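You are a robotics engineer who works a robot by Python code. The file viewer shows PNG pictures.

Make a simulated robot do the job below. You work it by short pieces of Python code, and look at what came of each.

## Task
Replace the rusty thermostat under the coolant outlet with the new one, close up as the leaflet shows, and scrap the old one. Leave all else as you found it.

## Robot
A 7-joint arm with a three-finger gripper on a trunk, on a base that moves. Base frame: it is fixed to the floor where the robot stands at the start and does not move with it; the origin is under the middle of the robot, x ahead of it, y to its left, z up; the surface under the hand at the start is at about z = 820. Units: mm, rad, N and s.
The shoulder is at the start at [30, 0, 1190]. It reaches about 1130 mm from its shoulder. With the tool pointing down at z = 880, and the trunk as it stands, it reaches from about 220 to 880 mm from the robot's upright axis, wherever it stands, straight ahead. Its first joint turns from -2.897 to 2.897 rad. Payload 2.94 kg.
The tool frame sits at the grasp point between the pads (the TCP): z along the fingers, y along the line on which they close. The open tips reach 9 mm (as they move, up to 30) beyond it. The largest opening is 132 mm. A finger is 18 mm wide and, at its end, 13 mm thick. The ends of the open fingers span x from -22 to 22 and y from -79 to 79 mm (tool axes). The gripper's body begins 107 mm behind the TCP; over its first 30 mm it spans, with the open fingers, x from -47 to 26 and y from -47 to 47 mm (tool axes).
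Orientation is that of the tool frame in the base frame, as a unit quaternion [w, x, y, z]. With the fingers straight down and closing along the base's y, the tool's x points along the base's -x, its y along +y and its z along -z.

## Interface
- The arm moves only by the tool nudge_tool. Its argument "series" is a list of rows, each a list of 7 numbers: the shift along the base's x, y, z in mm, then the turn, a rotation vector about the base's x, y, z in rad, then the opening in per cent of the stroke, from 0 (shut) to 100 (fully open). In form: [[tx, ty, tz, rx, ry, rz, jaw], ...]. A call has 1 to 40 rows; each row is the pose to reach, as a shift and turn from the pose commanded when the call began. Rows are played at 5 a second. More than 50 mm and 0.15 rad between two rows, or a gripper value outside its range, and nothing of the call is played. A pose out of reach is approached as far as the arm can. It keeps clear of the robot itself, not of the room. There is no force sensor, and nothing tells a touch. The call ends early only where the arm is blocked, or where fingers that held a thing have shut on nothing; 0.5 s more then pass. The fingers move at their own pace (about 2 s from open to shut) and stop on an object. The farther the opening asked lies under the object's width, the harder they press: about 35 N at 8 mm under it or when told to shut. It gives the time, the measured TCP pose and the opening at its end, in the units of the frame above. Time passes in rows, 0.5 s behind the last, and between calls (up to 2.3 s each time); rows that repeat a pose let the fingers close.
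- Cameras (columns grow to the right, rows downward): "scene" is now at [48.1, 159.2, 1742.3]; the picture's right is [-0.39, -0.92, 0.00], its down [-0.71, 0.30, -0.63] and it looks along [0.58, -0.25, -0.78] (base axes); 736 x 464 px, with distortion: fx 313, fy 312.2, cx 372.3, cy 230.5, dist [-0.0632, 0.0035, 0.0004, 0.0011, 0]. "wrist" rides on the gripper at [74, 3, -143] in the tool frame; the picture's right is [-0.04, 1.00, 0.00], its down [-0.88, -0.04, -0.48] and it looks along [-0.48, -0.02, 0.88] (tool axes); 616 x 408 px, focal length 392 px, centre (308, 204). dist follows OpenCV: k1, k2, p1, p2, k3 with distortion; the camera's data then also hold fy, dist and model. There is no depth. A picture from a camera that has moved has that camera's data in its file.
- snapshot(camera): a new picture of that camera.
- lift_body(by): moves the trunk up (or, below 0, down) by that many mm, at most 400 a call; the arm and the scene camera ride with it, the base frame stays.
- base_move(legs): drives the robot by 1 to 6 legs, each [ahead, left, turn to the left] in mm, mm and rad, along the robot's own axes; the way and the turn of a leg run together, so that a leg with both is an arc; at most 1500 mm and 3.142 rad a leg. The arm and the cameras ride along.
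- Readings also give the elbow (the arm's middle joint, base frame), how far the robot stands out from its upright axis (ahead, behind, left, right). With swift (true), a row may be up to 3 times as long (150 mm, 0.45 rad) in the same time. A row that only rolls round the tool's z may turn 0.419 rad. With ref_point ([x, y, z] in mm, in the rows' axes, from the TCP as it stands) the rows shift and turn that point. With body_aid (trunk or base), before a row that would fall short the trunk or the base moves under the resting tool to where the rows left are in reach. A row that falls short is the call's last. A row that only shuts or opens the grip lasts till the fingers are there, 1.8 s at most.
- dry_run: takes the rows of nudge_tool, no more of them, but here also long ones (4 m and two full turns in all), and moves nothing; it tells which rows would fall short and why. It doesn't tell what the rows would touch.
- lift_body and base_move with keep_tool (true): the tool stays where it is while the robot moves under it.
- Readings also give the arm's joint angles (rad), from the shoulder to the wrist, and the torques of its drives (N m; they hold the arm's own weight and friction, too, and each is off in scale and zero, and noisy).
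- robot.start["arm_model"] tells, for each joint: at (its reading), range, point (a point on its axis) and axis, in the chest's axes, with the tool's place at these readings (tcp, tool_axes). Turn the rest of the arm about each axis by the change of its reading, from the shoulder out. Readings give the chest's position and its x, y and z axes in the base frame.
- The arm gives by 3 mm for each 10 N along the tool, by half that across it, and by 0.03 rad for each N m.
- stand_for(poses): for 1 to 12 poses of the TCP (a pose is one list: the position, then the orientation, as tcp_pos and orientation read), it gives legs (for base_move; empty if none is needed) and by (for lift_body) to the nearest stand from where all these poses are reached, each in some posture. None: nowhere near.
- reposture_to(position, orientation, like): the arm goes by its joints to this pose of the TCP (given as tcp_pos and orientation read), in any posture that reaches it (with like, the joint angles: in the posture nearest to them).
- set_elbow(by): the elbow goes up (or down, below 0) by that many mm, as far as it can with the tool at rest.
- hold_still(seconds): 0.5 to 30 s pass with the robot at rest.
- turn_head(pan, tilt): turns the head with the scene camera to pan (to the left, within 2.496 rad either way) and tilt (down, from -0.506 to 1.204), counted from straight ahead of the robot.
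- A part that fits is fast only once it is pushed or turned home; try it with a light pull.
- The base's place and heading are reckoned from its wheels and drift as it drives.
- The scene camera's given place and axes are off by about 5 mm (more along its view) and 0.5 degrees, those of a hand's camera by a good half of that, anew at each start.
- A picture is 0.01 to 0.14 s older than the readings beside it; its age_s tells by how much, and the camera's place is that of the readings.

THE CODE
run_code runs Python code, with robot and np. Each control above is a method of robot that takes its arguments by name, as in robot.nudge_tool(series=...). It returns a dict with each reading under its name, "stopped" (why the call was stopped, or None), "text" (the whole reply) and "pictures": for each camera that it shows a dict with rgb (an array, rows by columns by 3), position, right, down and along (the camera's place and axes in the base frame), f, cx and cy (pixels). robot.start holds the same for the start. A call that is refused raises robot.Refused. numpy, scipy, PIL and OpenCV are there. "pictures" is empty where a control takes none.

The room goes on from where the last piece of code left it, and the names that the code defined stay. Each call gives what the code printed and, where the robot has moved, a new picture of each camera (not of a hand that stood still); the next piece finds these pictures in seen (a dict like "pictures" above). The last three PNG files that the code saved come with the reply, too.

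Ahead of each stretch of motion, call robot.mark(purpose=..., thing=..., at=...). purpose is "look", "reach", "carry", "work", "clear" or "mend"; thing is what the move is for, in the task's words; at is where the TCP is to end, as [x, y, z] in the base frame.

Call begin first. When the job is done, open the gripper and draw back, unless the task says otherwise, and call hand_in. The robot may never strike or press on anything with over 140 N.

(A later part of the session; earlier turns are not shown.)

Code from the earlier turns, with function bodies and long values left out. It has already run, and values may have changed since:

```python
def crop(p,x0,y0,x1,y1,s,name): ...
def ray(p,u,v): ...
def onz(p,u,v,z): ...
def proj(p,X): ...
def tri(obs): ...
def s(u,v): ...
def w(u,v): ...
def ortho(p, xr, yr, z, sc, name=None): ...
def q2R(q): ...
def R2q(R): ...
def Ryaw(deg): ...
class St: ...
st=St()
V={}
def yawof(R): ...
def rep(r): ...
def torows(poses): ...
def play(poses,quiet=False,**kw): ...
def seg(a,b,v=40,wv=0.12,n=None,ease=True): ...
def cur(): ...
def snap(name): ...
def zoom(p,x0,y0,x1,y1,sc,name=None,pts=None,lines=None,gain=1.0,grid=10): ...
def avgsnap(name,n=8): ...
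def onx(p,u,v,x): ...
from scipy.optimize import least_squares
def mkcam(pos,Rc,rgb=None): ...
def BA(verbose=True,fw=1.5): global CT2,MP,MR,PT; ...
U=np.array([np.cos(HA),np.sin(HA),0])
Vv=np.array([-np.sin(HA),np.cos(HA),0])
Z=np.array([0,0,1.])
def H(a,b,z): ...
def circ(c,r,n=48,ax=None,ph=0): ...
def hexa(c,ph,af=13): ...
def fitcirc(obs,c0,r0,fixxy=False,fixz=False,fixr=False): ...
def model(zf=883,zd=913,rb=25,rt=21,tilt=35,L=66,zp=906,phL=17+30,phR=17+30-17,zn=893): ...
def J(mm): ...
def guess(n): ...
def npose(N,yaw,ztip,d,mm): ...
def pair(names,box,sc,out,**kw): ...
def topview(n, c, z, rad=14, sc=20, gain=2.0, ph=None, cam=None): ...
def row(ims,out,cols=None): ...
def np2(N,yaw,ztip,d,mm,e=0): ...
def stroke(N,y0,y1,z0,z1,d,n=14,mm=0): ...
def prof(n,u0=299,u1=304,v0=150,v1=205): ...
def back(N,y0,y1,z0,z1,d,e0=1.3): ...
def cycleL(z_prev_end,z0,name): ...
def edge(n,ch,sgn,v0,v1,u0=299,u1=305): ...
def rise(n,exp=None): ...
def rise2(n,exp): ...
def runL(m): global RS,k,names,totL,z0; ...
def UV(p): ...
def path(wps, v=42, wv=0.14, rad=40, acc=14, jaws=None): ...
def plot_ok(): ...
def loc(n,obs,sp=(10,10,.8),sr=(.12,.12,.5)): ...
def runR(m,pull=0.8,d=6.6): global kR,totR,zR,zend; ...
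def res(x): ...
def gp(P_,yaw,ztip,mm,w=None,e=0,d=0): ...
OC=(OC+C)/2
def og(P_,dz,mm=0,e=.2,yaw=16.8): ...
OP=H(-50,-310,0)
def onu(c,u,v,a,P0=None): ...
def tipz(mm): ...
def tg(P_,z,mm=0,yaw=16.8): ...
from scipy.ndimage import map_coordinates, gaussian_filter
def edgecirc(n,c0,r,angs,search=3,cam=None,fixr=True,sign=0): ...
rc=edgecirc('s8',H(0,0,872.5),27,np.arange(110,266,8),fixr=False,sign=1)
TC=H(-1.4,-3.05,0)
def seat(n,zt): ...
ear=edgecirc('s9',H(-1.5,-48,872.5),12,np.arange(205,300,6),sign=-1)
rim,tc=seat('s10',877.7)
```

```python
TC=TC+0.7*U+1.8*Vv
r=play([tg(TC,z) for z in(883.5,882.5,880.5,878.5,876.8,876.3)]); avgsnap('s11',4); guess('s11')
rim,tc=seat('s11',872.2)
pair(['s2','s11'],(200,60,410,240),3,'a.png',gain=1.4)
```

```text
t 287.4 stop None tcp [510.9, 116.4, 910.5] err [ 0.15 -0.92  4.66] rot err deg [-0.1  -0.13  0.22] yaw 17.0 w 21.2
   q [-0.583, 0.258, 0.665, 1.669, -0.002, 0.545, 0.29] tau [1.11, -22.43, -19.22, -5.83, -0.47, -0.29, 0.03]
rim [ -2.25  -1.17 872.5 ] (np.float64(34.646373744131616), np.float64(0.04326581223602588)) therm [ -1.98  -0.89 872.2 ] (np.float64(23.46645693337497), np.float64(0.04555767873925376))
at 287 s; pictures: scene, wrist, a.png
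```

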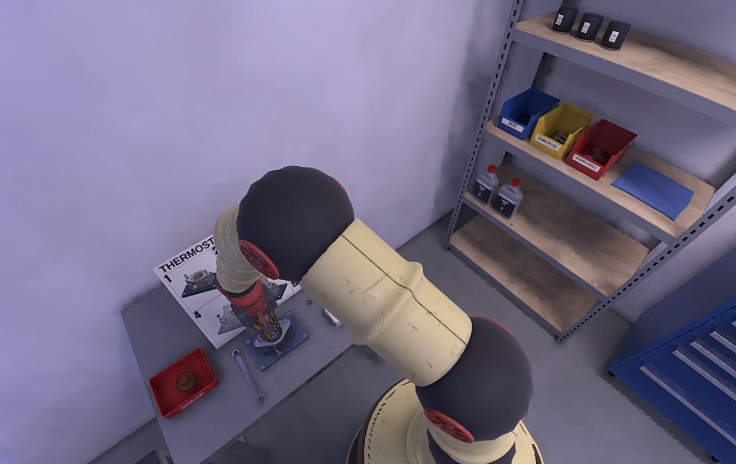

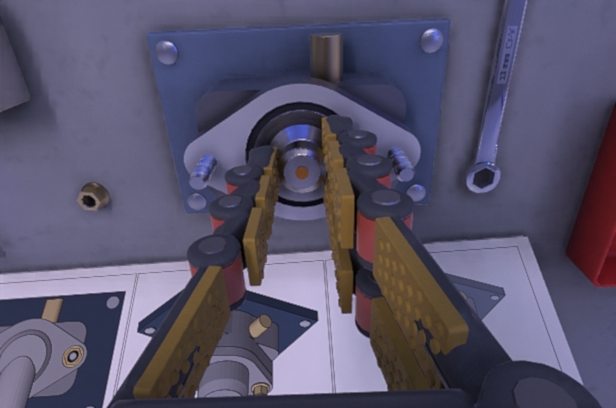

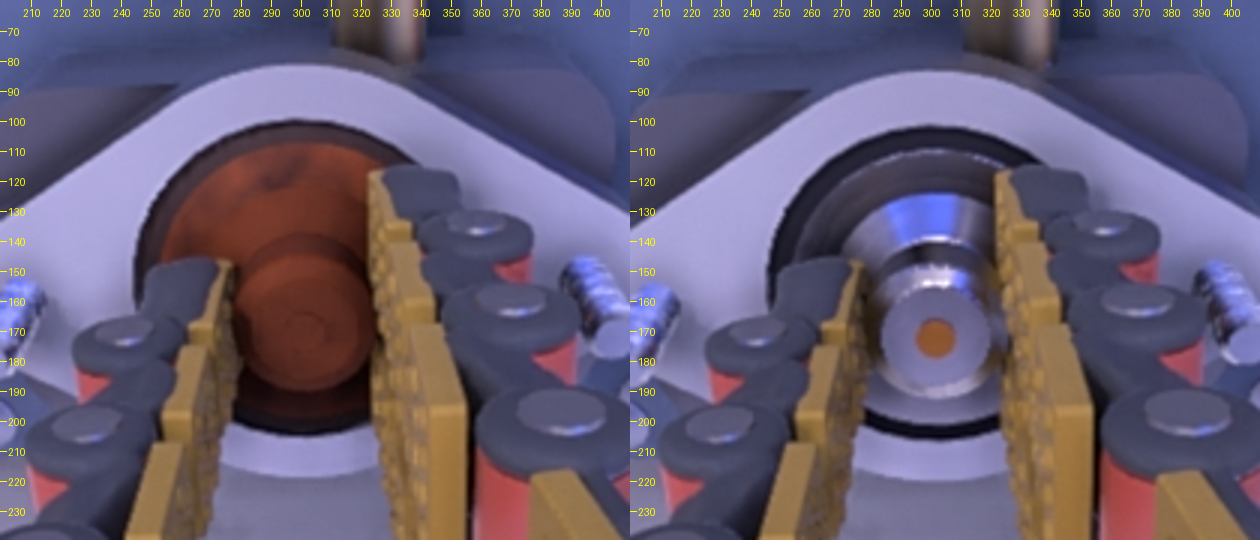

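```python
robot.mark(purpose='work',thing='new thermostat: press home and try',at=list(tg(TC,878)[0]))
r=play([tg(TC,z) for z in(874.5,873,872.5)]); avgsnap('s12',4); guess('s12'); seat('s12',872.2)
r=play([tg(TC,z) for z in(875,878,879.8)]); avgsnap('s13',4); guess('s13'); seat('s13',872.2)
print('old'); guess('s2'); seat('s2',872.2)
pair(['s11','s12','s13'],(230,70,370,230),3,'a.png',gain=1.4)
```

```text
t 288.1 stop None tcp [511.1, 116.2, 910.5] err [ 0.35 -1.12  8.46] rot err deg [ 0.13 -0.1   0.22] yaw 17.0 w 21.2
   q [-0.583, 0.262, 0.665, 1.665, -0.002, 0.545, 0.288] tau [1.36, -17.99, -16.52, -5.32, -0.38, -0.99, 0.0]
rim [ -3.92  -0.89 872.5 ] (np.float64(33.93513608503991), np.float64(0.006196885531675633)) therm [ -1.16  -0.81 872.2 ] (np.float64(25.21567547839511), np.float64(0.12212606552801475))
t 289.2 stop None tcp [512.7, 117.2, 912.0] err [ 1.95 -0.12  2.66] rot err deg [-0.21 -0.15  0.22] yaw 17.0 w 21.2
   q [-0.583, 0.255, 0.663, 1.67, -0.007, 0.548, 0.293] tau [0.33, -24.67, -20.85, -7.14, -0.12, -0.47, 0.15]
rim [ -0.75  -0.69 872.5 ] (np.float64(35.21430055782596), np.float64(0.040609856922635856)) therm [ -0.56  -0.97 872.2 ] (np.float64(23.931168247517707), np.float64(0.028421013138100193))
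old
rim [ -1.49  -0.53 872.5 ] (np.float64(35.164189814895444), np.float64(0.03726272656907881)) therm [ -2.78  -0.52 872.2 ] (np.float64(24.777288574515627), np.float64(0.05781819360986873))
at 289 s; pictures: scene, wrist, a.png
```

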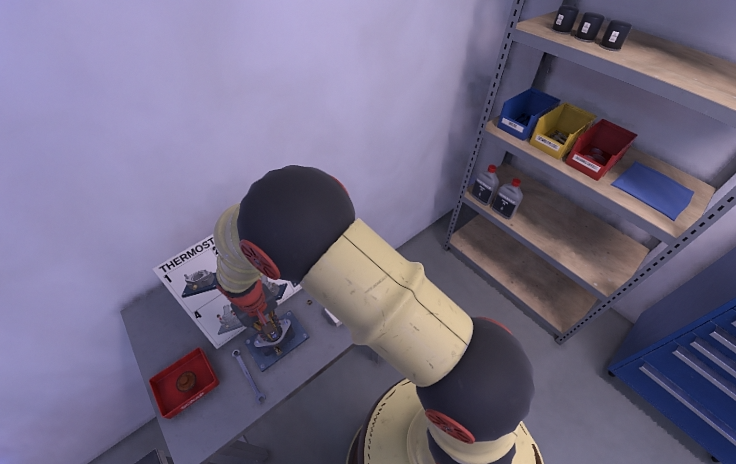

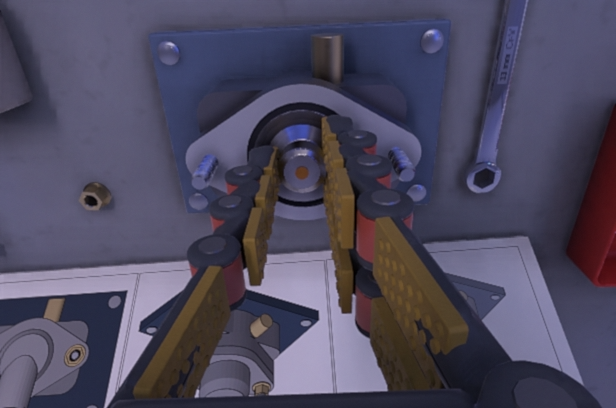

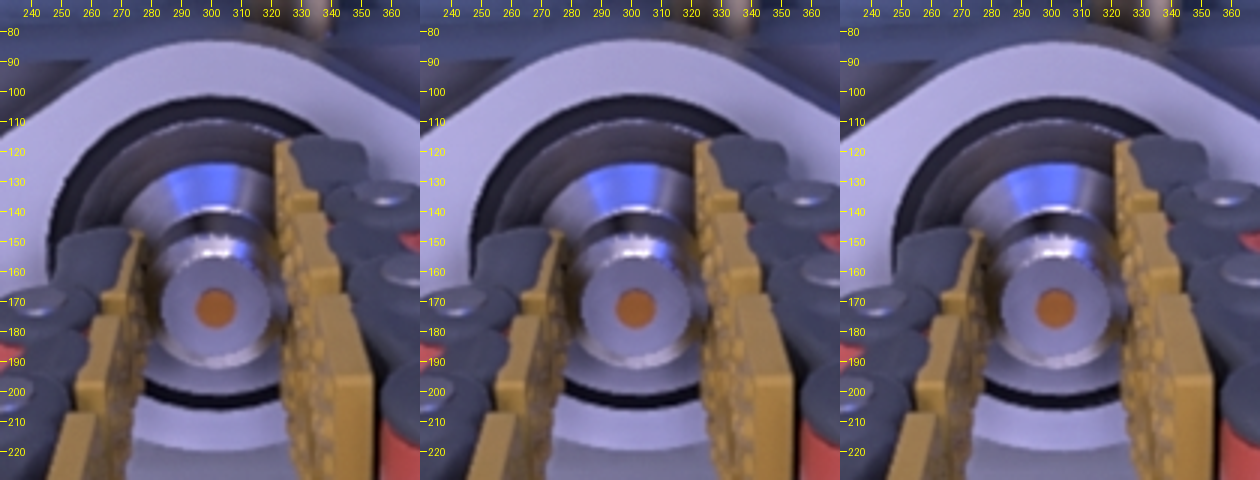

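```python
def symc(n,z,r,c0,angs,sign,search=1.5,fixr=False): 
    c,r_,e=edgecirc(n,np.array([c0[0],c0[1],z]),r,angs,search=search,fixr=fixr,sign=sign); return UV(c)[:2],round(r_,2),round(e,2)
A1=list(np.arange(155,206,3))+list(np.arange(-15,16,3)); A2=list(np.arange(160,262,4))+list(np.arange(-20,21,4))
for n in('s1','s2','s11','s12','s13'):
    guess(n); dz=(V[n]['tcp'][2]-V[n]['cmd'][0][2])-3.0
    if n in('s1','s2'): dz=0
    V[n]['cam']['position']=V[n]['cam']['position']+dz*Z
    keep=V[n]['rgb']
    a=symc(n,872.5,35,H(-.5,-.5,0),A1,-1,2.5)
    e_=symc(n,872.5,12,H(-.5,-45.5,0),np.arange(205,280,4),-1,2.5,True); e2=symc(n,872.5,12,H(-.5,44.5,0),np.arange(85,140,4),-1,2.5,True)
    if n in('s1','s2'): V[n]['rgb']=np.repeat(np.clip(keep[...,:1].astype(int)-keep[...,2:]+60,0,255),3,2)
    b=symc(n,872.2,23.8,H(a[0][0],a[0][1],0),A2,-1,1.2); V[n]['rgb']=keep
    print(n,'rim',a,'ears mid',(e_[0]+e2[0])/2,'ring',b,'diff',b[0]-a[0])
pair(['s2','s12'],(236,90,316,170),8,'a.png',gain=2.2)
pair(['s1','s13'],(236,80,316,170),8,'b.png',gain=2.2)
```

```text
s1 rim (array([1.69, 0.12]), np.float64(35.15), np.float64(0.04)) ears mid [1.59 0.22] ring (array([1.67, 0.14]), np.float64(23.63), np.float64(0.05)) diff [-0.03  0.02]
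s2 rim (array([-1.5 , -0.48]), np.float64(35.17), np.float64(0.05)) ears mid [-1.66 -0.34] ring (array([-1.5 ,  0.12]), np.float64(23.66), np.float64(0.05)) diff [0.   0.59]
s11 rim (array([-1.59, -1.17]), np.float64(34.98), np.float64(0.04)) ears mid [-1.64 -1.17] ring (array([-1.3 , -0.91]), np.float64(23.69), np.float64(0.04)) diff [0.29 0.26]
s12 rim (array([-1.72, -1.01]), np.float64(34.99), np.float64(0.05)) ears mid [-1.77 -0.94] ring (array([-1.31, -0.91]), np.float64(23.69), np.float64(0.05)) diff [0.41 0.09]
s13 rim (array([-0.89, -0.69]), np.float64(35.13), np.float64(0.05)) ears mid [-1.01 -0.6 ] ring (array([-0.7 , -0.94]), np.float64(23.89), np.float64(0.05)) diff [ 0.19 -0.25]
at 289 s; pictures: a.png, b.png
```

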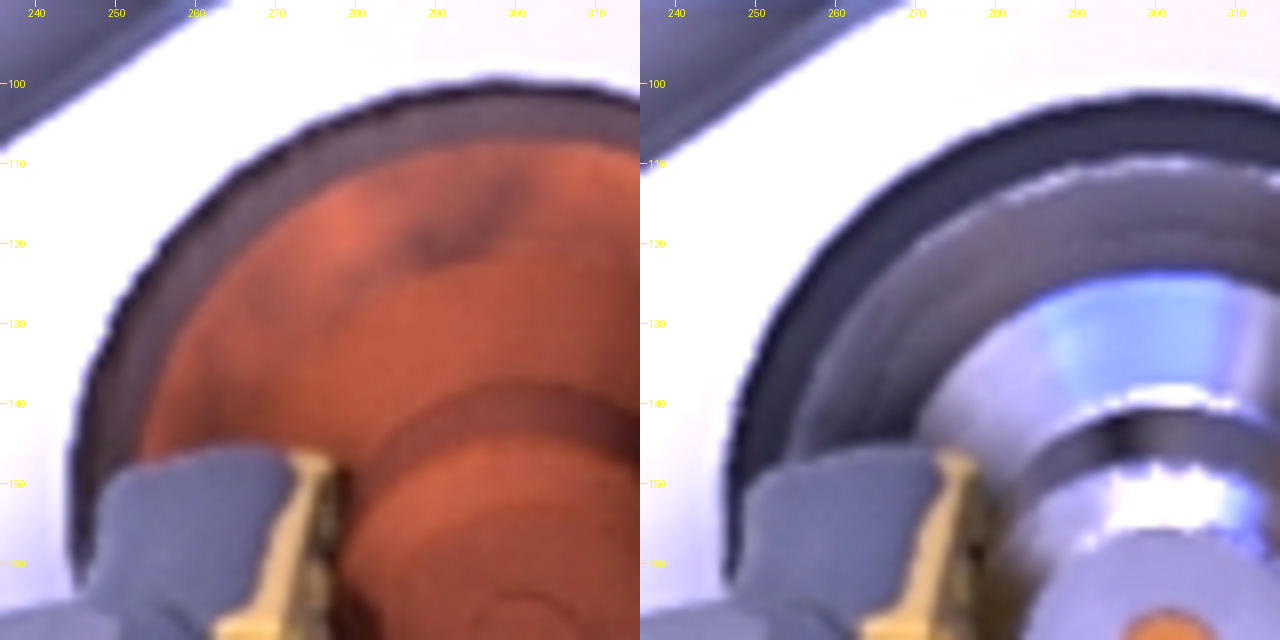

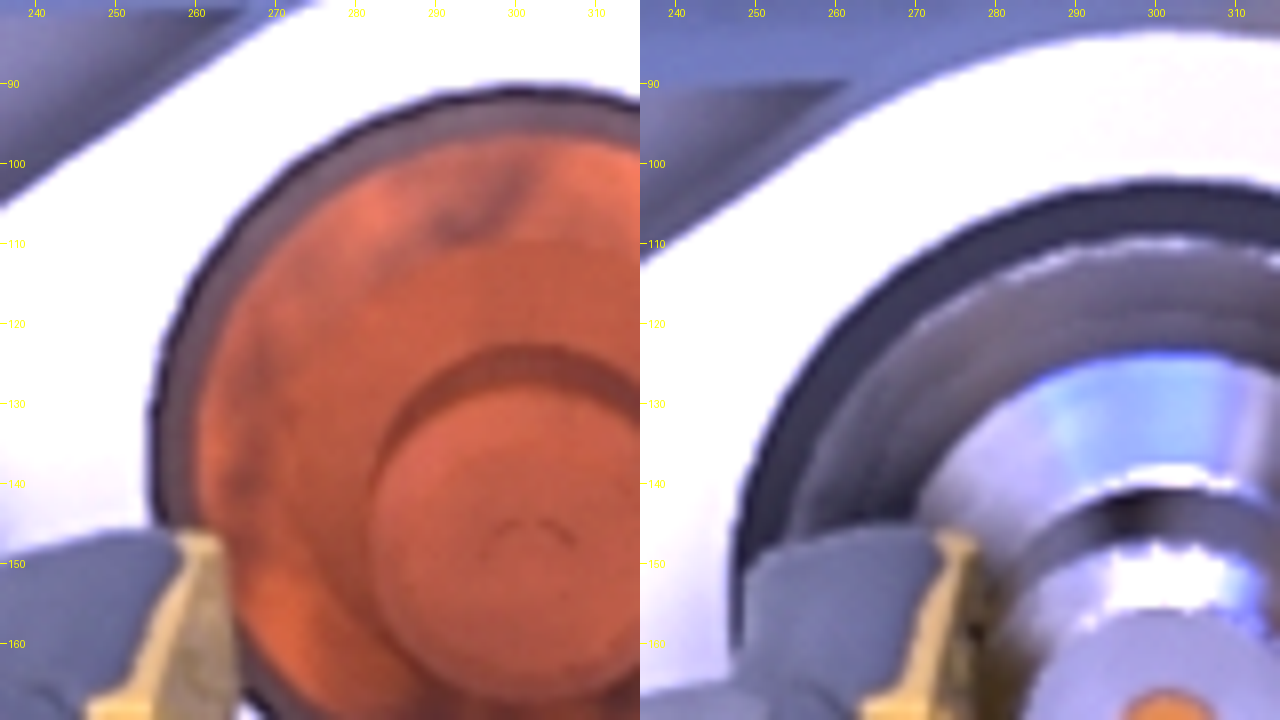

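```python
TC=TC-0.3*U-0.1*Vv
r=play([tg(TC,878),tg(TC,877)],quiet=True)
robot.mark(purpose='clear',thing='new thermostat',at=list(tg(TC,912)[0]))
r=play([tg(TC,877,34),tg(TC,884,34),tg(TC,900,34),gp(TC,16.8,912,34)]); avgsnap('s14',4); guess('s14')
a=symc('s14',872.5,35,H(-.5,-.5,0),A1,-1,2.5); b=symc('s14',872.2,23.8,H(a[0][0],a[0][1],0),A2,-1,1.2); print(a,b,b[0]-a[0])
pair(['s1','s14'],(195,60,410,210),3,'a.png',gain=1.4)
assert np.linalg.norm(b[0]-a[0])<0.9
robot.mark(purpose='reach',thing='coolant outlet',at=list(og(OP,-58)[0]))
r=play(path([og(H(-10,-50,0),45,62),og(OP,40,62),og(OP,-25,62)],rad=45,acc=9)); avgsnap('o7',4)
```

```text
t 291.7 stop None tcp [513.1, 117.8, 944.2] err [2.61 0.66 3.19] rot err deg [-0.11 -0.02  0.11] yaw 16.9 w 33.9
   q [-0.585, 0.211, 0.637, 1.686, -0.005, 0.606, 0.293] tau [-0.54, -23.61, -20.5, -8.38, -0.03, -0.25, 0.03]
(array([-1.99, -1.22]), np.float64(34.91), np.float64(0.04)) (array([-2.1 , -1.39]), np.float64(23.6), np.float64(0.05)) [-0.11 -0.17]
t 294.9 stop None tcp [554.0, -194.2, 893.9] err [ 1.27 -1.89  3.8 ] rot err deg [-0.11 -0.02  0.11] yaw 16.9 w 62.0
   q [0.054, 0.202, 0.717, 1.759, -0.007, 0.459, -0.344] tau [-0.57, -22.59, -19.51, -5.88, -0.19, -0.29, 0.15]
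at 295 s; pictures: scene, wrist, a.png
```

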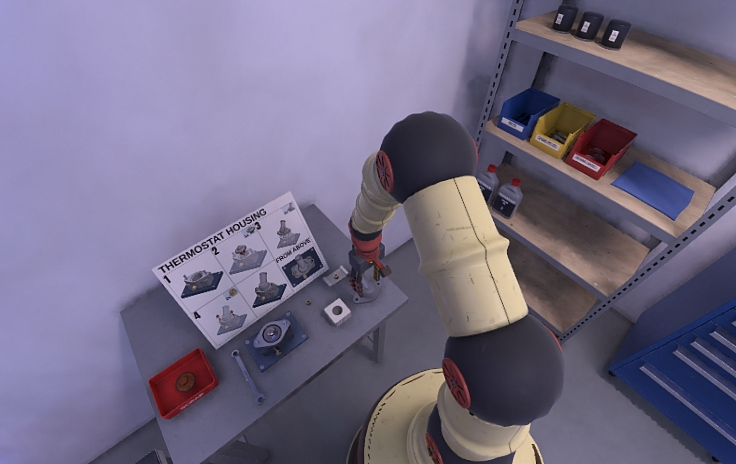

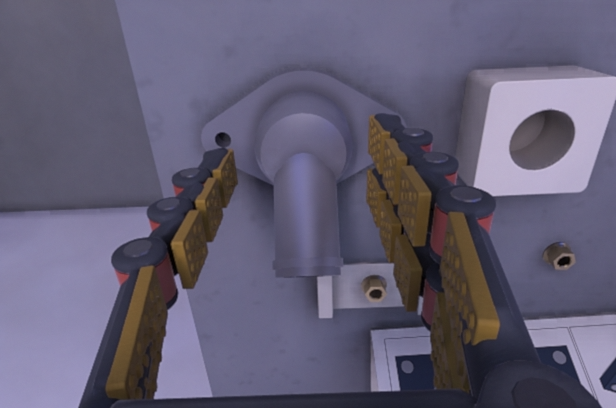

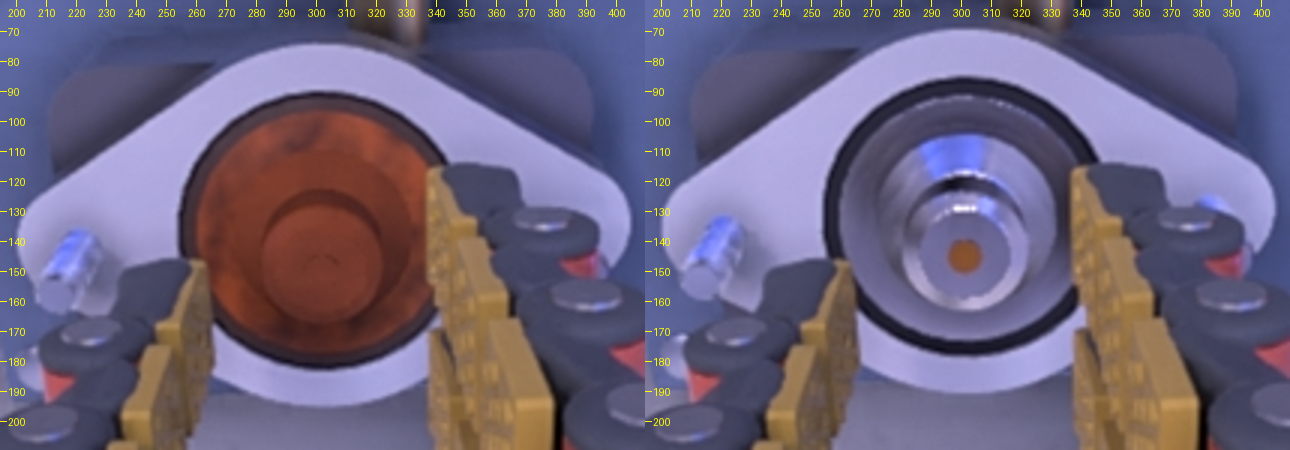

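```python
avgsnap('o7',4); guess('o7')
cd=edgecirc('o7',OP+854.5*Z,20.6,np.arange(120,241,6),search=2.5,sign=-1); print(UV(cd[0]),cd[1:])
guess('o4'); c4=edgecirc('o4',OC+np.array([0,0,967.5-OC[2]]),20.6,np.arange(120,241,6),search=2.5,sign=-1); print(UV(c4[0])-UV(OC),c4[1:])
OP2=cd[0]-(c4[0]-OC)
r=play([og(OP2,dz,60) for dz in(-31,-42,-52,-58)]+[og(OP2,-58)]); avgsnap('o8',4)
pair(['o4','o8'],(160,40,450,340),2,'a.png',gain=1.4)
```

```text
[ -51.9  -308.91  854.5 ] (20.6, np.float64(0.038433211349762075))
[ -0.17   0.51 511.25] (20.6, np.float64(0.04639231198224536))
t 297.4 stop None tcp [550.4, -194.6, 858.9] err [-0.51 -2.35  1.8 ] rot err deg [-0.45 -0.07  0.11] yaw 16.9 w 49.2
   q [0.052, 0.253, 0.75, 1.738, -0.019, 0.393, -0.33] tau [-0.14, -23.29, -19.92, -5.9, 0.02, -0.19, -0.03]
at 297 s; pictures: scene, wrist, a.png
```

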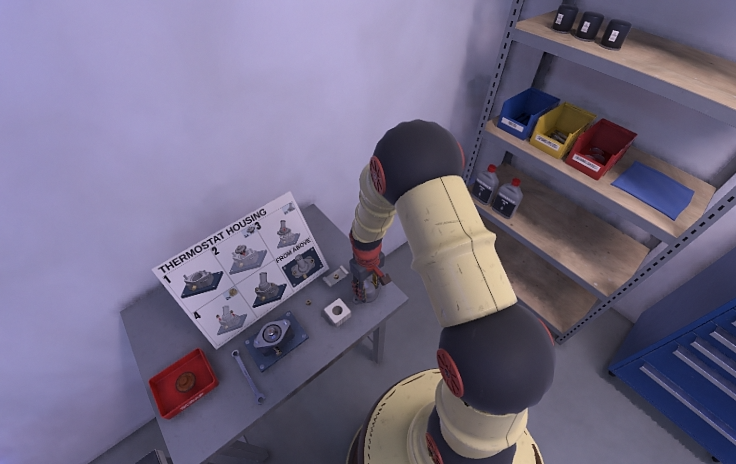

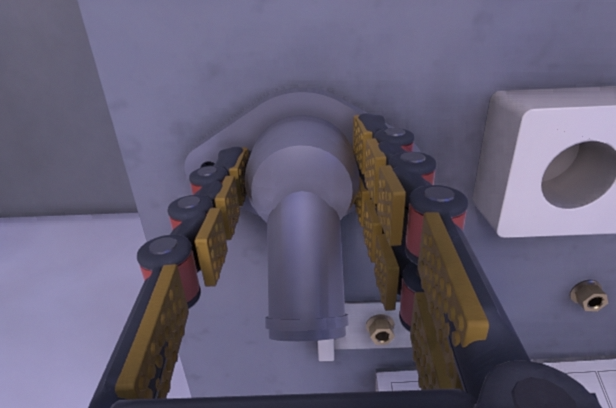

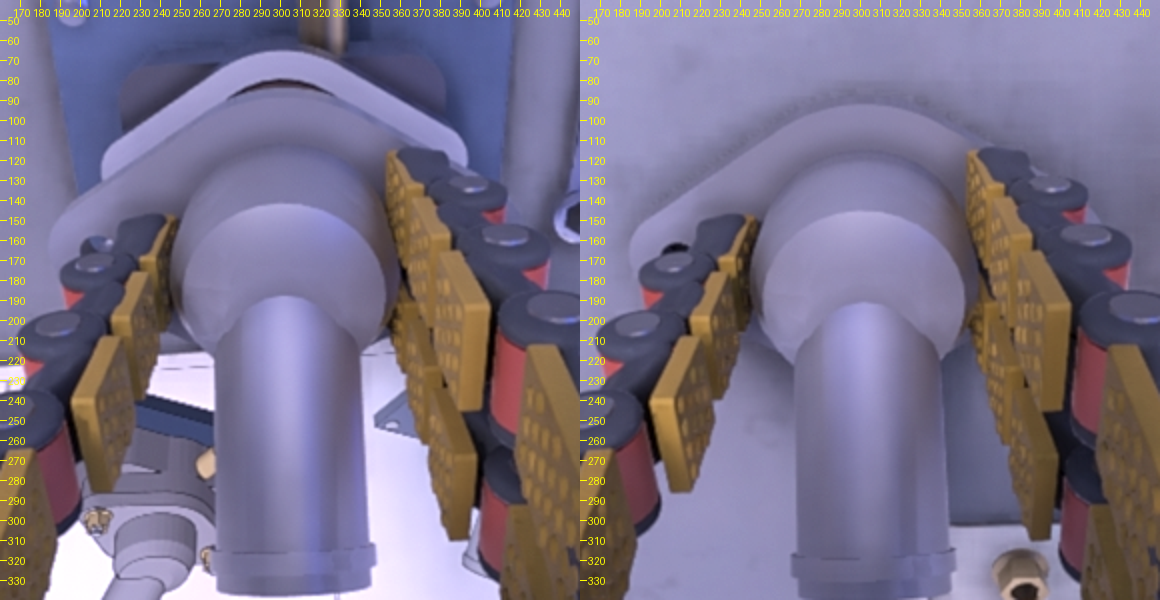

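```python
OT=H(-1.3-1.6,-0.9-.3,0)
robot.mark(purpose='carry',thing='coolant outlet, onto the studs',at=list(og(OT,0)[0]))
r=play(path([og(OP2,55),og(OT,55),og(OT,36)],rad=45,acc=7)+[og(OT,32),og(OT,30)])
```

```text
t 301.5 stop None tcp [509.4, 115.2, 947.8] err [ 0.83 -1.73  2.7 ] rot err deg [-0.34 -0.05 -0.  ] yaw 16.8 w 49.2
   q [-0.585, 0.199, 0.635, 1.693, -0.007, 0.611, 0.298] tau [-0.92, -25.47, -21.27, -8.06, -0.06, -0.19, 0.0]
at 301 s; pictures: scene, wrist
```

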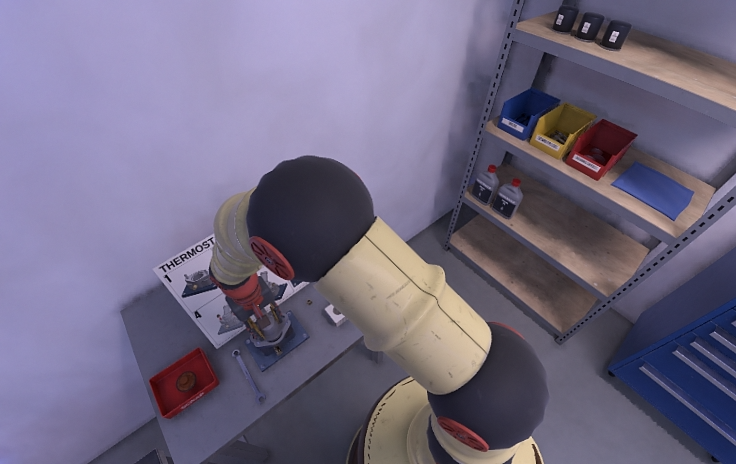

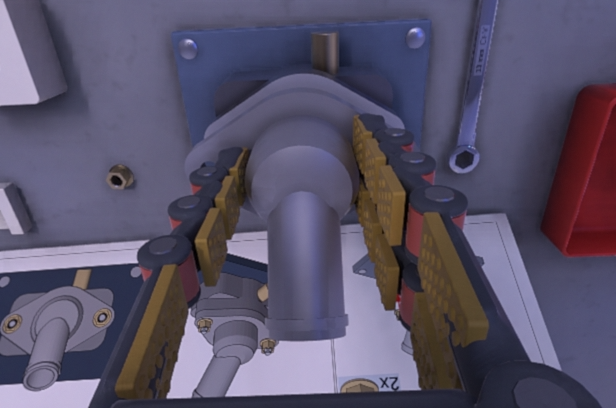

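```python
avgsnap('o9',6); guess('o9')
zoom(V['o9']['cam'],150,10,450,210,4,'a.png',gain=1.4,pts=list(PT.values()))
zoom(guess('o3'),150,10,450,210,4,'b.png',gain=1.4,pts=list(PT.values()))
```

```text
at 301 s; pictures: a.png, b.png
```

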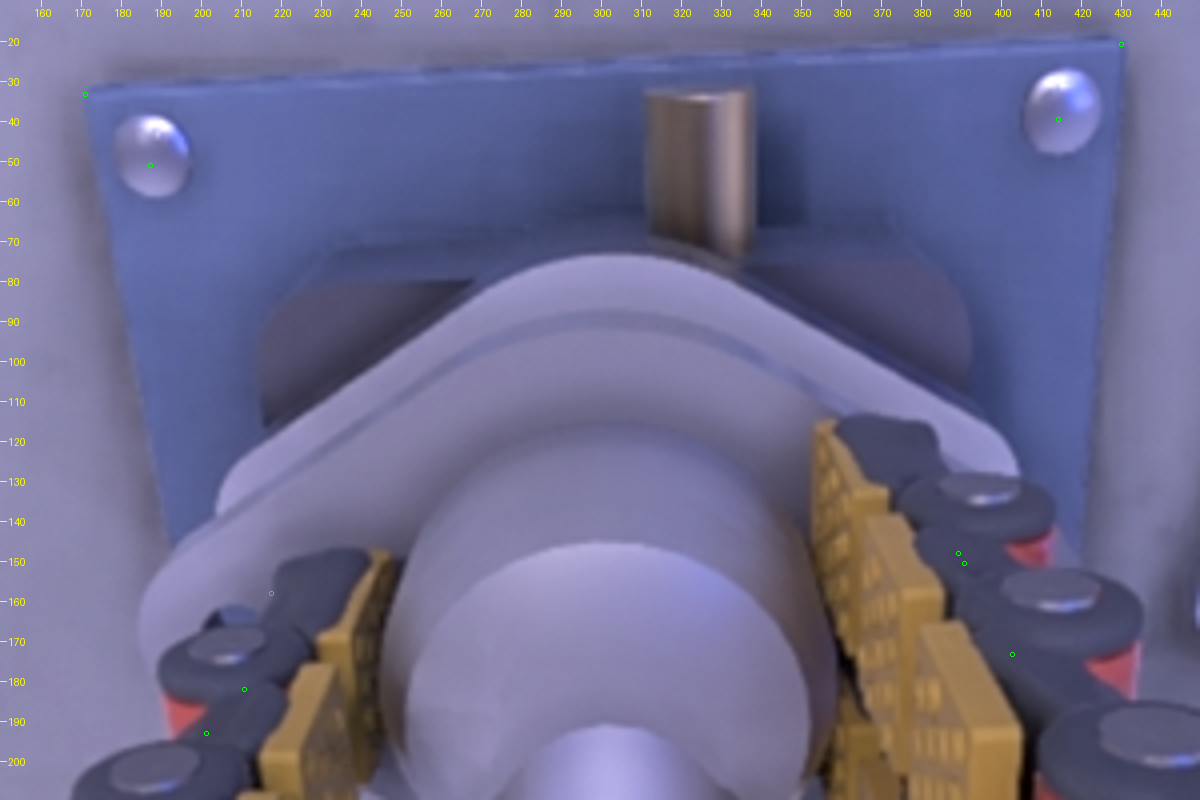

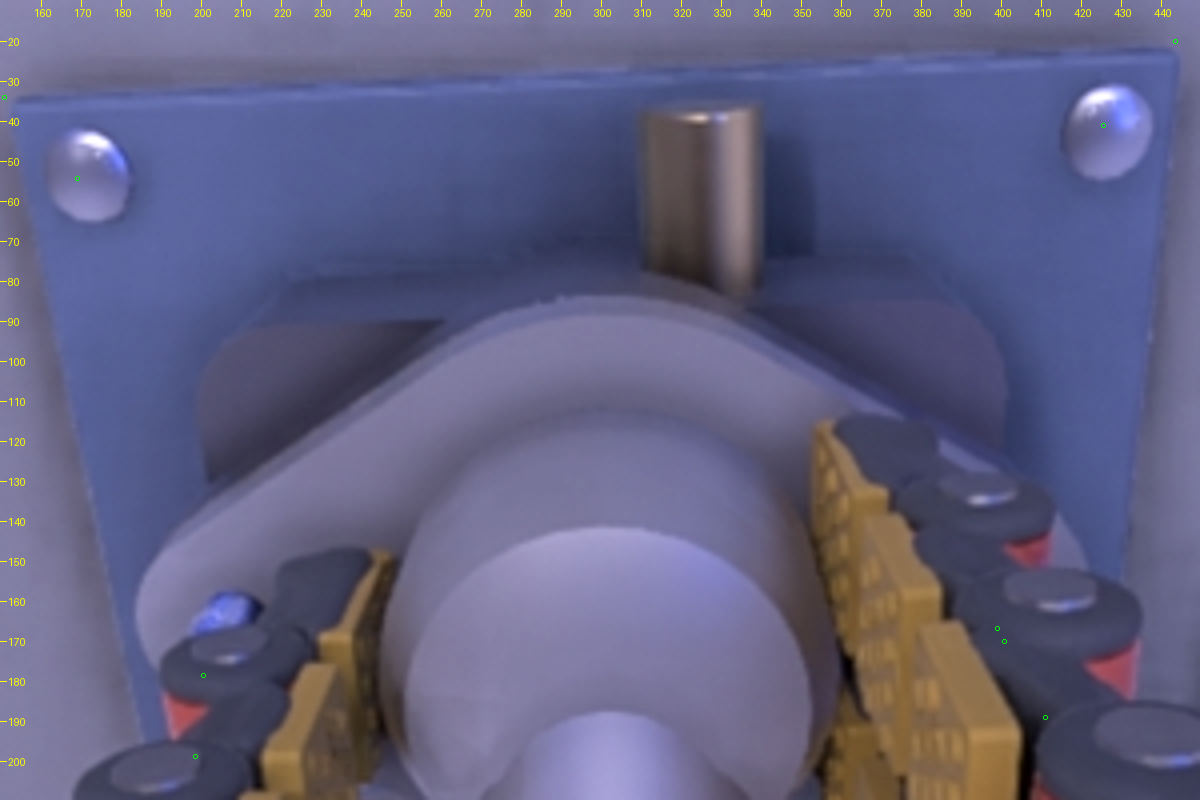

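```python
loc('o9',{'scrFR':(187.5,48.5),'scrFL':(415,37.5)},sp=(2,2,.5),sr=(.15,.15,.3))
loc('o3',{'scrFR':(171.8,53.5),'scrFL':(426.2,42.6)},sp=(2,2,.5),sr=(.15,.15,.3))
print('housing rim',symc('o9',872.5,35,H(0,0,0),np.arange(150,211,3),-1,2,True),'ear',symc('o9',872.5,12,H(0,-45,0),np.arange(205,262,4),-1,2,True),symc('o9',872.5,12,H(0,45,0),np.arange(105,155,4),-1,2,True))
for n,dz in(('o3',0),('o9',30)):
    print(n,'dome',symc(n,912.5+dz,20.6,H(0,0,0),np.arange(100,261,4),-1,2,True),symc(n,912.5+dz,20.6,H(0,0,0),np.arange(100,261,4),-1,2),'flange',symc(n,882.3+dz,35,H(0,0,0),np.arange(150,211,3),-1,1.2,True))
    print('  hole',symc(n,882.3+dz,4.5,H(0,-45,0),np.arange(130,231,8),0,1.2,True))
print(UV(onz(V['o9']['cam'],208,160.7,912.3)),UV(onz(V['o3']['cam'],207.5,157.2,882.3)))
```

```text
loc o9 [ 1.25  0.08  0.14 -0.01 -0.01  0.11] res px [-0.1   0.08  0.09 -0.02]
loc o3 [-0.12 -0.67  0.87 -0.04  0.05  0.37] res px [-0.5   0.23  0.49 -0.09]
housing rim (array([ 0.13, -0.34]), 35, np.float64(0.02)) ear (array([  0.41, -45.33]), 12, np.float64(0.04)) (array([-0.16, 44.84]), 12, np.float64(0.01))
o3 dome (array([-0.72,  0.17]), 20.6, np.float64(0.05)) (array([-0.35,  0.16]), np.float64(20.89), np.float64(0.05)) flange (array([0.17, 0.22]), 35, np.float64(0.01))
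  hole (array([  1.24, -44.39]), 4.5, np.float64(0.16))
o9 dome (array([-0.27, -1.12]), 20.6, np.float64(0.05)) (array([-0.01, -1.11]), np.float64(20.8), np.float64(0.05)) flange (array([ 0.76, -1.05]), 35, np.float64(0.05))
  hole (array([  0.94, -45.79]), 4.5, np.float64(0.06))
[ -3.6  -45.72 912.3 ] [ -4.08 -44.73 882.3 ]
at 301 s; pictures: none, as the robot has not moved
```

```python
OT=OT-0.45*U+0.6*Vv
r=play([og(OT,dz) for dz in(28.5,26,23.5,21,18)])
assert r['tcp_pos'][2]-st.p[2]<4.6
r=play([og(OT,dz) for dz in(13,8,4,1,-1.5,-3)]); avgsnap('o10',4)
pair(['o3','o10'],(160,20,450,230),2,'a.png',gain=1.4)
```

```text
t 302.9 stop None tcp [508.6, 116.5, 935.3] err [ 0.63 -0.87  2.2 ] rot err deg [-0.34 -0.05 -0.  ] yaw 16.8 w 49.2
   q [-0.588, 0.216, 0.648, 1.688, -0.009, 0.59, 0.302] tau [-0.59, -24.84, -21.44, -8.15, 0.03, -0.41, 0.02]
t 304.2 stop None tcp [508.8, 116.6, 917.3] err [ 0.83 -0.77  5.2 ] rot err deg [-0.32 -0.16 -0.  ] yaw 16.8 w 49.2
   q [-0.588, 0.243, 0.661, 1.677, -0.01, 0.557, 0.304] tau [-0.07, -20.88, -17.59, -6.28, -0.17, -0.46, 0.06]
at 304 s; pictures: scene, wrist, a.png
```

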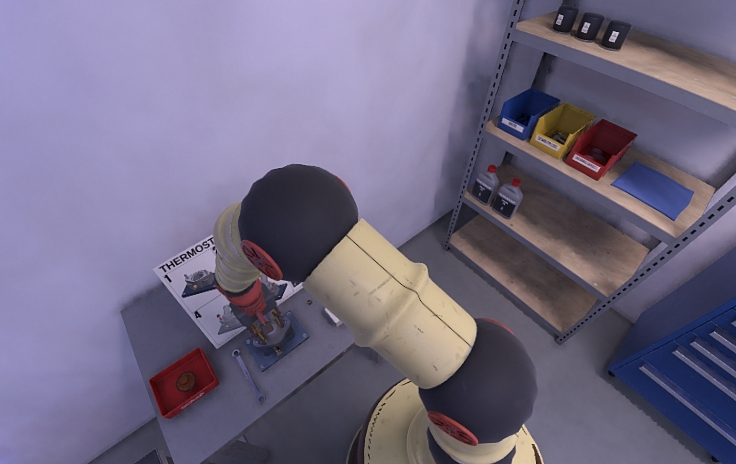

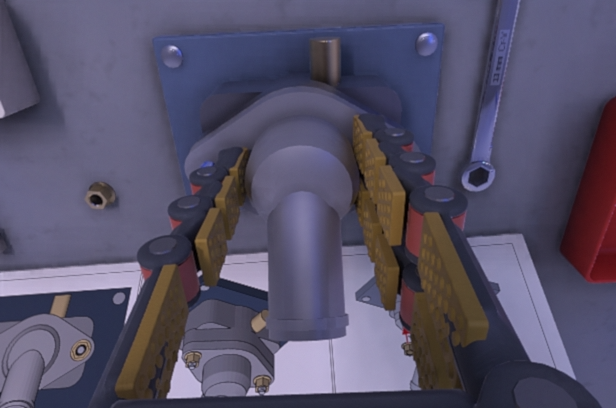

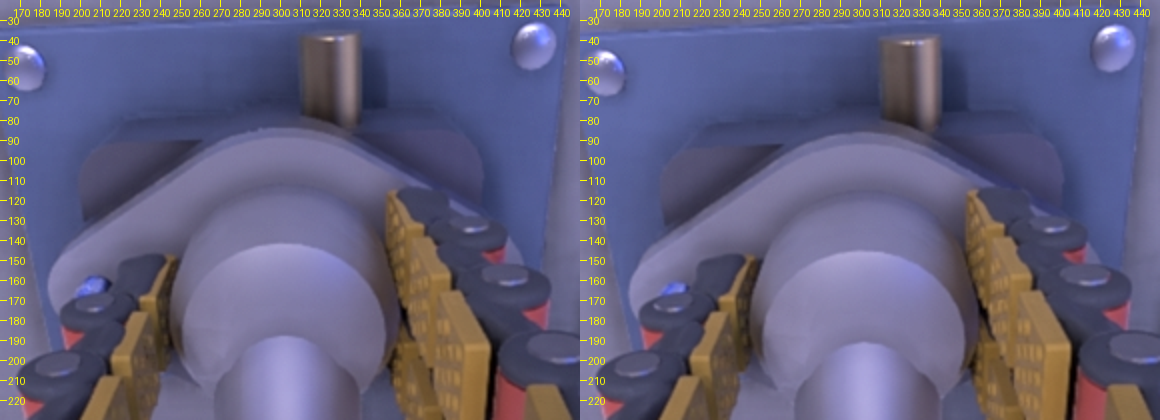

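```python
robot.mark(purpose='clear',thing='coolant outlet',at=list(og(OT,40)[0]))
r=play([og(OT,-0.5),og(OT,-0.5,53.3)]+[og(OT,dz,53.3,e=.5) for dz in(3,10,20,36)]); avgsnap('o11',4)
T1=H(65,-264,0)
robot.mark(purpose='reach',thing='left nut in the tray',at=list(np2(T1,17,820.5,-6.5,22)[0]))
r=play(path([og(H(-6,-5,0),78,53.3),np2(H(15,-110,0),17,962,-6.5,53.3),np2(T1,17,915,-6.5,23),np2(T1,17,845,-6.5,23)],rad=40,acc=8))
pair(['o1','o11'],(170,20,430,200),2,'a.png',gain=1.4)
```

```text
t 306.1 stop None tcp [509.9, 115.6, 953.7] err [ 2.02 -2.06  2.6 ] rot err deg [-0.32 -0.16 -0.  ] yaw 16.8 w 53.1
   q [-0.588, 0.192, 0.632, 1.695, -0.009, 0.62, 0.304] tau [-0.07, -23.21, -21.2, -7.34, 0.01, -0.08, 0.03]
t 309.3 stop None tcp [655.8, -114.5, 877.4] err [-0.   -1.18  2.8 ] rot err deg [ 0.11  0.02 -0.2 ] yaw 16.8 w 23.3
   q [-0.093, 0.433, 0.628, 1.492, 0.0, 0.585, -0.201] tau [0.15, -29.26, -21.47, -7.27, 0.09, -0.31, -0.04]
at 309 s; pictures: scene, wrist, a.png
```

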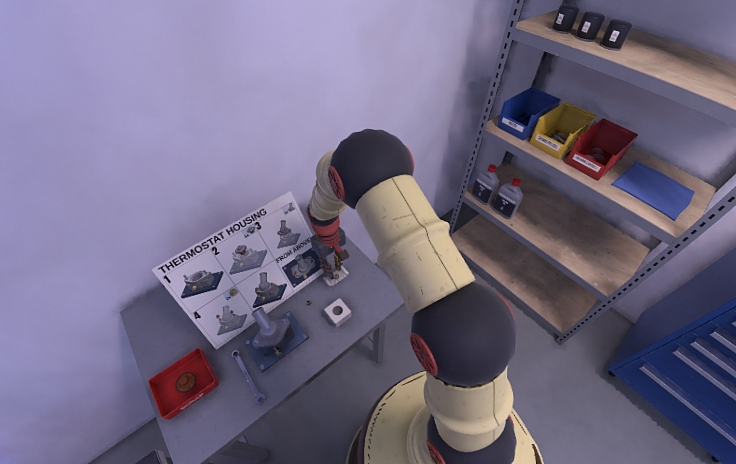

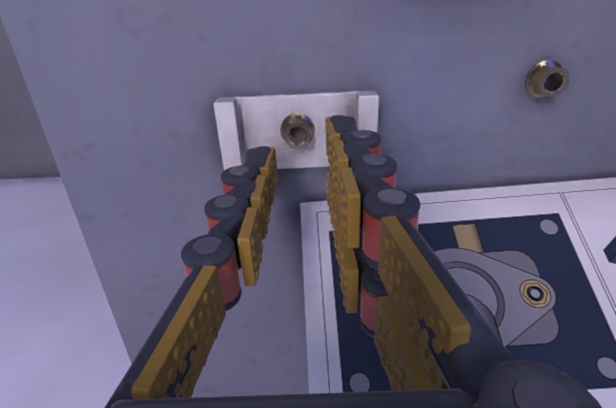

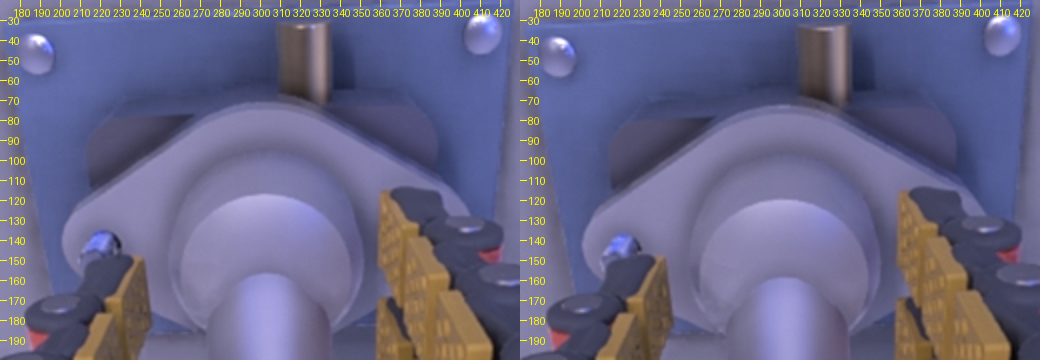

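```python
avgsnap('n1',6); guess('n1')
zoom(V['n1']['cam'],200,80,400,200,6,'a.png',gain=1.2,pts=list(PT.values()))
zoom(guess('o7'),300,250,420,330,8,'b.png',gain=1.2,pts=list(PT.values()))
row([topview('n1',T1,826.5,rad=12,ph=47,gain=1.4)],'c.png')
```

```text
at 309 s; pictures: a.png, b.png, c.png
```

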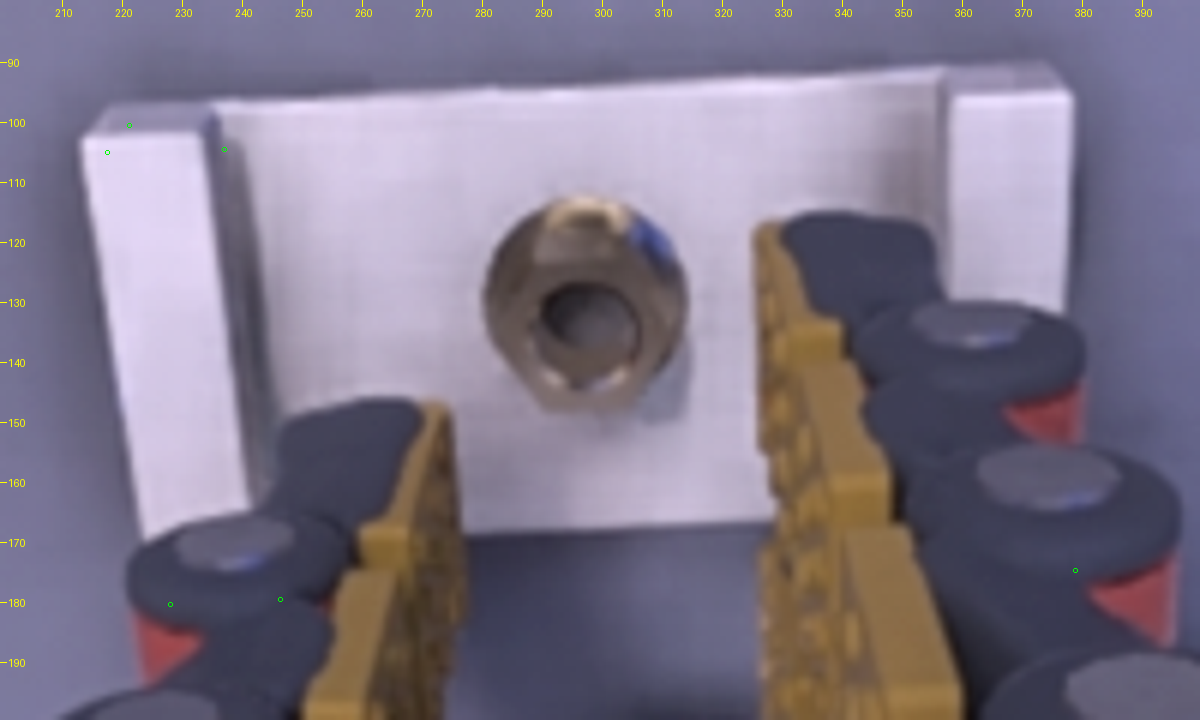

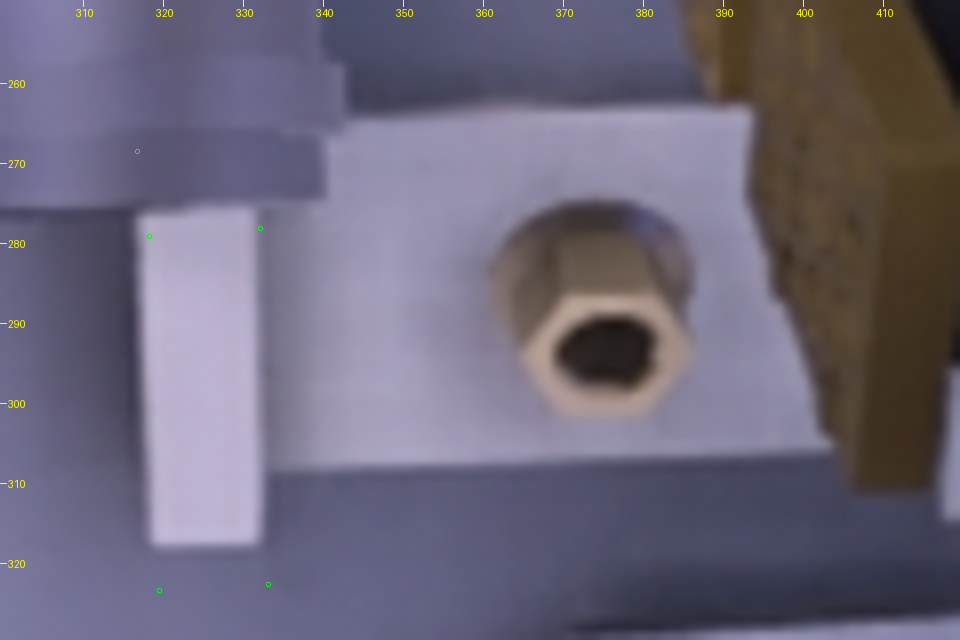

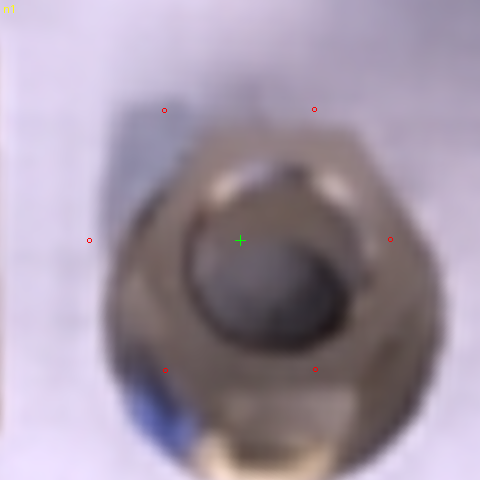

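```python
t=tri([(V['n1']['cam'],297.2,135.6),(V['o7']['cam'],375.5,294)]); print('nut',UV(t[0]),t[1])
t2=tri([(V['n1']['cam'],213,102),(V['o7']['cam'],316.5,276.2)]); print('rim',UV(t2[0]),t2[1])
t3=tri([(V['n1']['cam'],553.7,82),(V['o7']['cam'],565,261)]); print('nut2',UV(t3[0]),t3[1])
t3=tri([(V['n1']['cam'],553.7,82),(guess('o11'),115.5,179.5)]); print('nut2',UV(t3[0]),t3[1])
for z in(822,825,828): print(z,UV(onz(V['n1']['cam'],213,102,z))-UV(onz(V['n1']['cam'],378.3,95,z)))
for z in(813,815,817): print(z,UV(onz(V['n1']['cam'],300,167.7,z))[0],UV(onz(V['o7']['cam'],372,307.2,z))[0])
```

```text
nut [  64.02 -265.08  825.35] [0.85 0.85]
rim [  45.29 -304.86  826.91] [0.54 0.54]
nut2 [  43.02 -140.18  822.57] [0.82 0.82]
nut2 [  43.42 -142.33  825.07] [0.83 0.83]
822 [  0.38 -81.27   0.  ]
825 [  0.37 -80.01   0.  ]
828 [  0.37 -78.75   0.  ]
813 87.40886788676474 87.46927965099457
815 86.53970114904219 85.54647938421941
817 85.67053441131974 83.62367911744438
at 309 s; pictures: none, as the robot has not moved
```

```python
T1=onz(V['n1']['cam'],297.2,135.6,825)
r=play([np2(T1,17,z,-6.5,23) for z in(840,831,823,819.2)]+[np2(T1,17,819.2,-6.5,0)]); avgsnap('n2',4)
assert 12.3<r['gripper_width']<14
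NL2=H(-1.0,45-.8,0)
robot.mark(purpose='carry',thing='left nut, onto the left stud',at=list(np2(NL2,129,893,-6.5,0)[0]))
r=play([np2(T1,17,z,-6.5,0) for z in(823,835,856)]); avgsnap('n3',4)
pair(['n2','n3'],(265,115,340,185),8,'a.png',gain=1.5)
assert 12.3<r['gripper_width']<14
r=play(path([np2(H(55,-240,0),25,935,-6.5,0),np2(H(-5,-80,0),85,978,-6.5,0),np2(H(-8,48,0),129,975,-6.5,0),np2(NL2,129,922,-6.5,0)],rad=45,acc=8)+[np2(NL2,129,917,-6.5,0),np2(NL2,129,915,-6.5,0)])
```

```text
t 311.5 stop None tcp [658.2, -116.6, 852.4] err [ 2.34 -1.34  3.6 ] rot err deg [-0.34 -0.05 -0.09] yaw 16.9 w 12.8
   q [-0.089, 0.475, 0.642, 1.47, -0.003, 0.55, -0.199] tau [-0.18, -27.4, -20.44, -5.84, -0.01, -0.15, 0.04]
t 312.6 stop None tcp [657.0, -115.7, 887.6] err [ 1.14 -0.44  2.  ] rot err deg [-0.34 -0.05 -0.09] yaw 16.9 w 12.8
   q [-0.089, 0.419, 0.623, 1.496, -0.005, 0.599, -0.201] tau [-0.31, -27.82, -22.06, -7.13, -0.13, -0.18, 0.07]
t 317.5 stop None tcp [494.3, 165.1, 945.8] err [ 1.07 -0.7   1.2 ] rot err deg [0.15 0.31 0.07] yaw 129.1 w 12.8
   q [-0.675, 0.232, 0.625, 1.651, 0.007, 0.63, -1.581] tau [-0.38, -25.11, -20.57, -7.23, -0.06, -0.24, 0.05]
at 318 s; pictures: scene, wrist, a.png
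```

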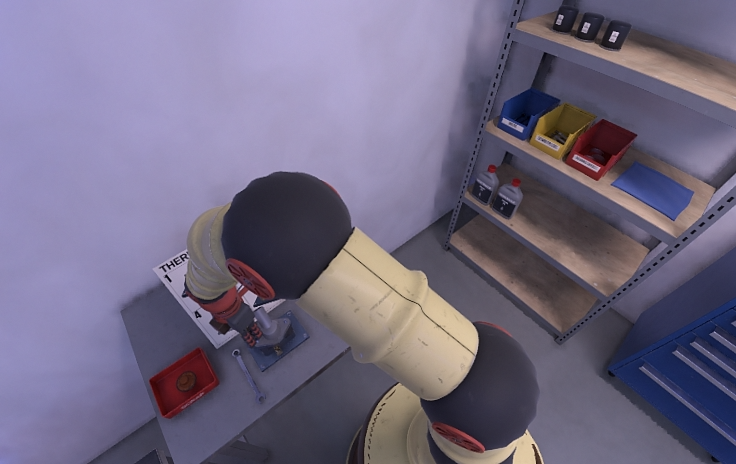

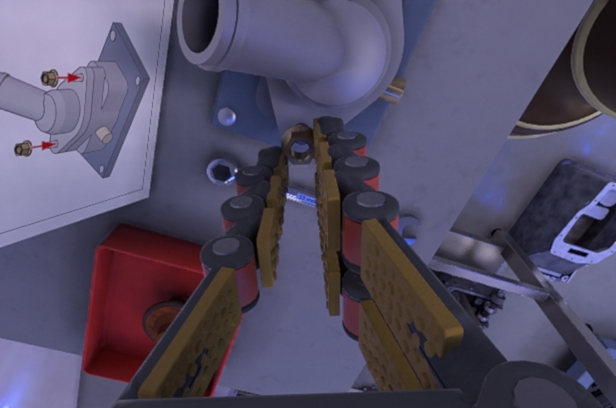

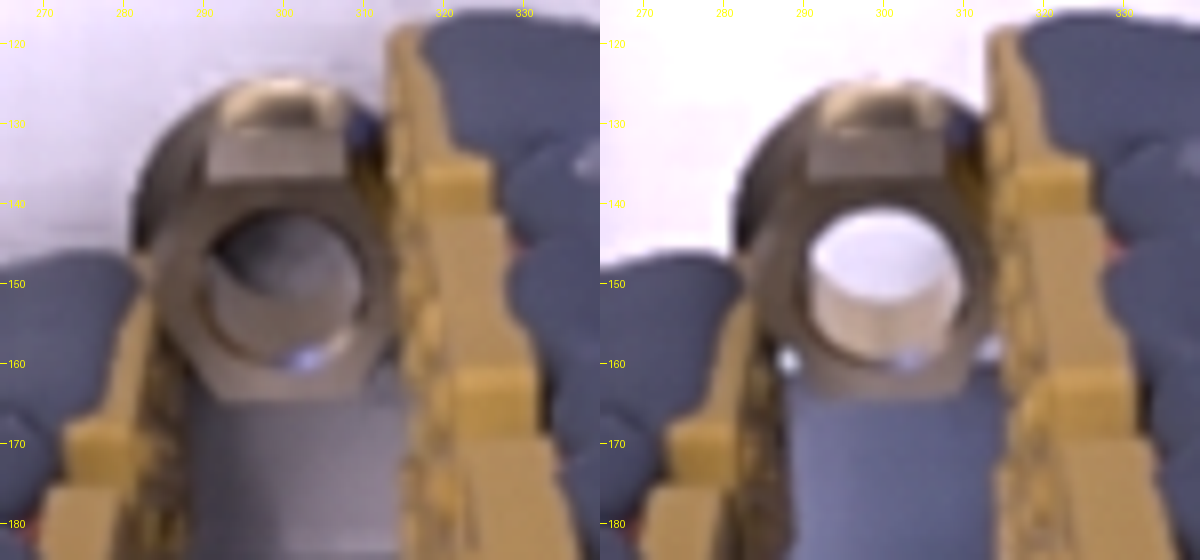

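```python
avgsnap('n4',6); guess('n4')
zoom(V['n4']['cam'],265,105,340,185,12,'a.png',gain=1.6,pts=list(PT.values()),grid=5)
zoom(V['n4']['cam'],100,0,500,280,3,'b.png',gain=1.4,pts=list(PT.values()))
```

```text
at 318 s; pictures: a.png, b.png
```

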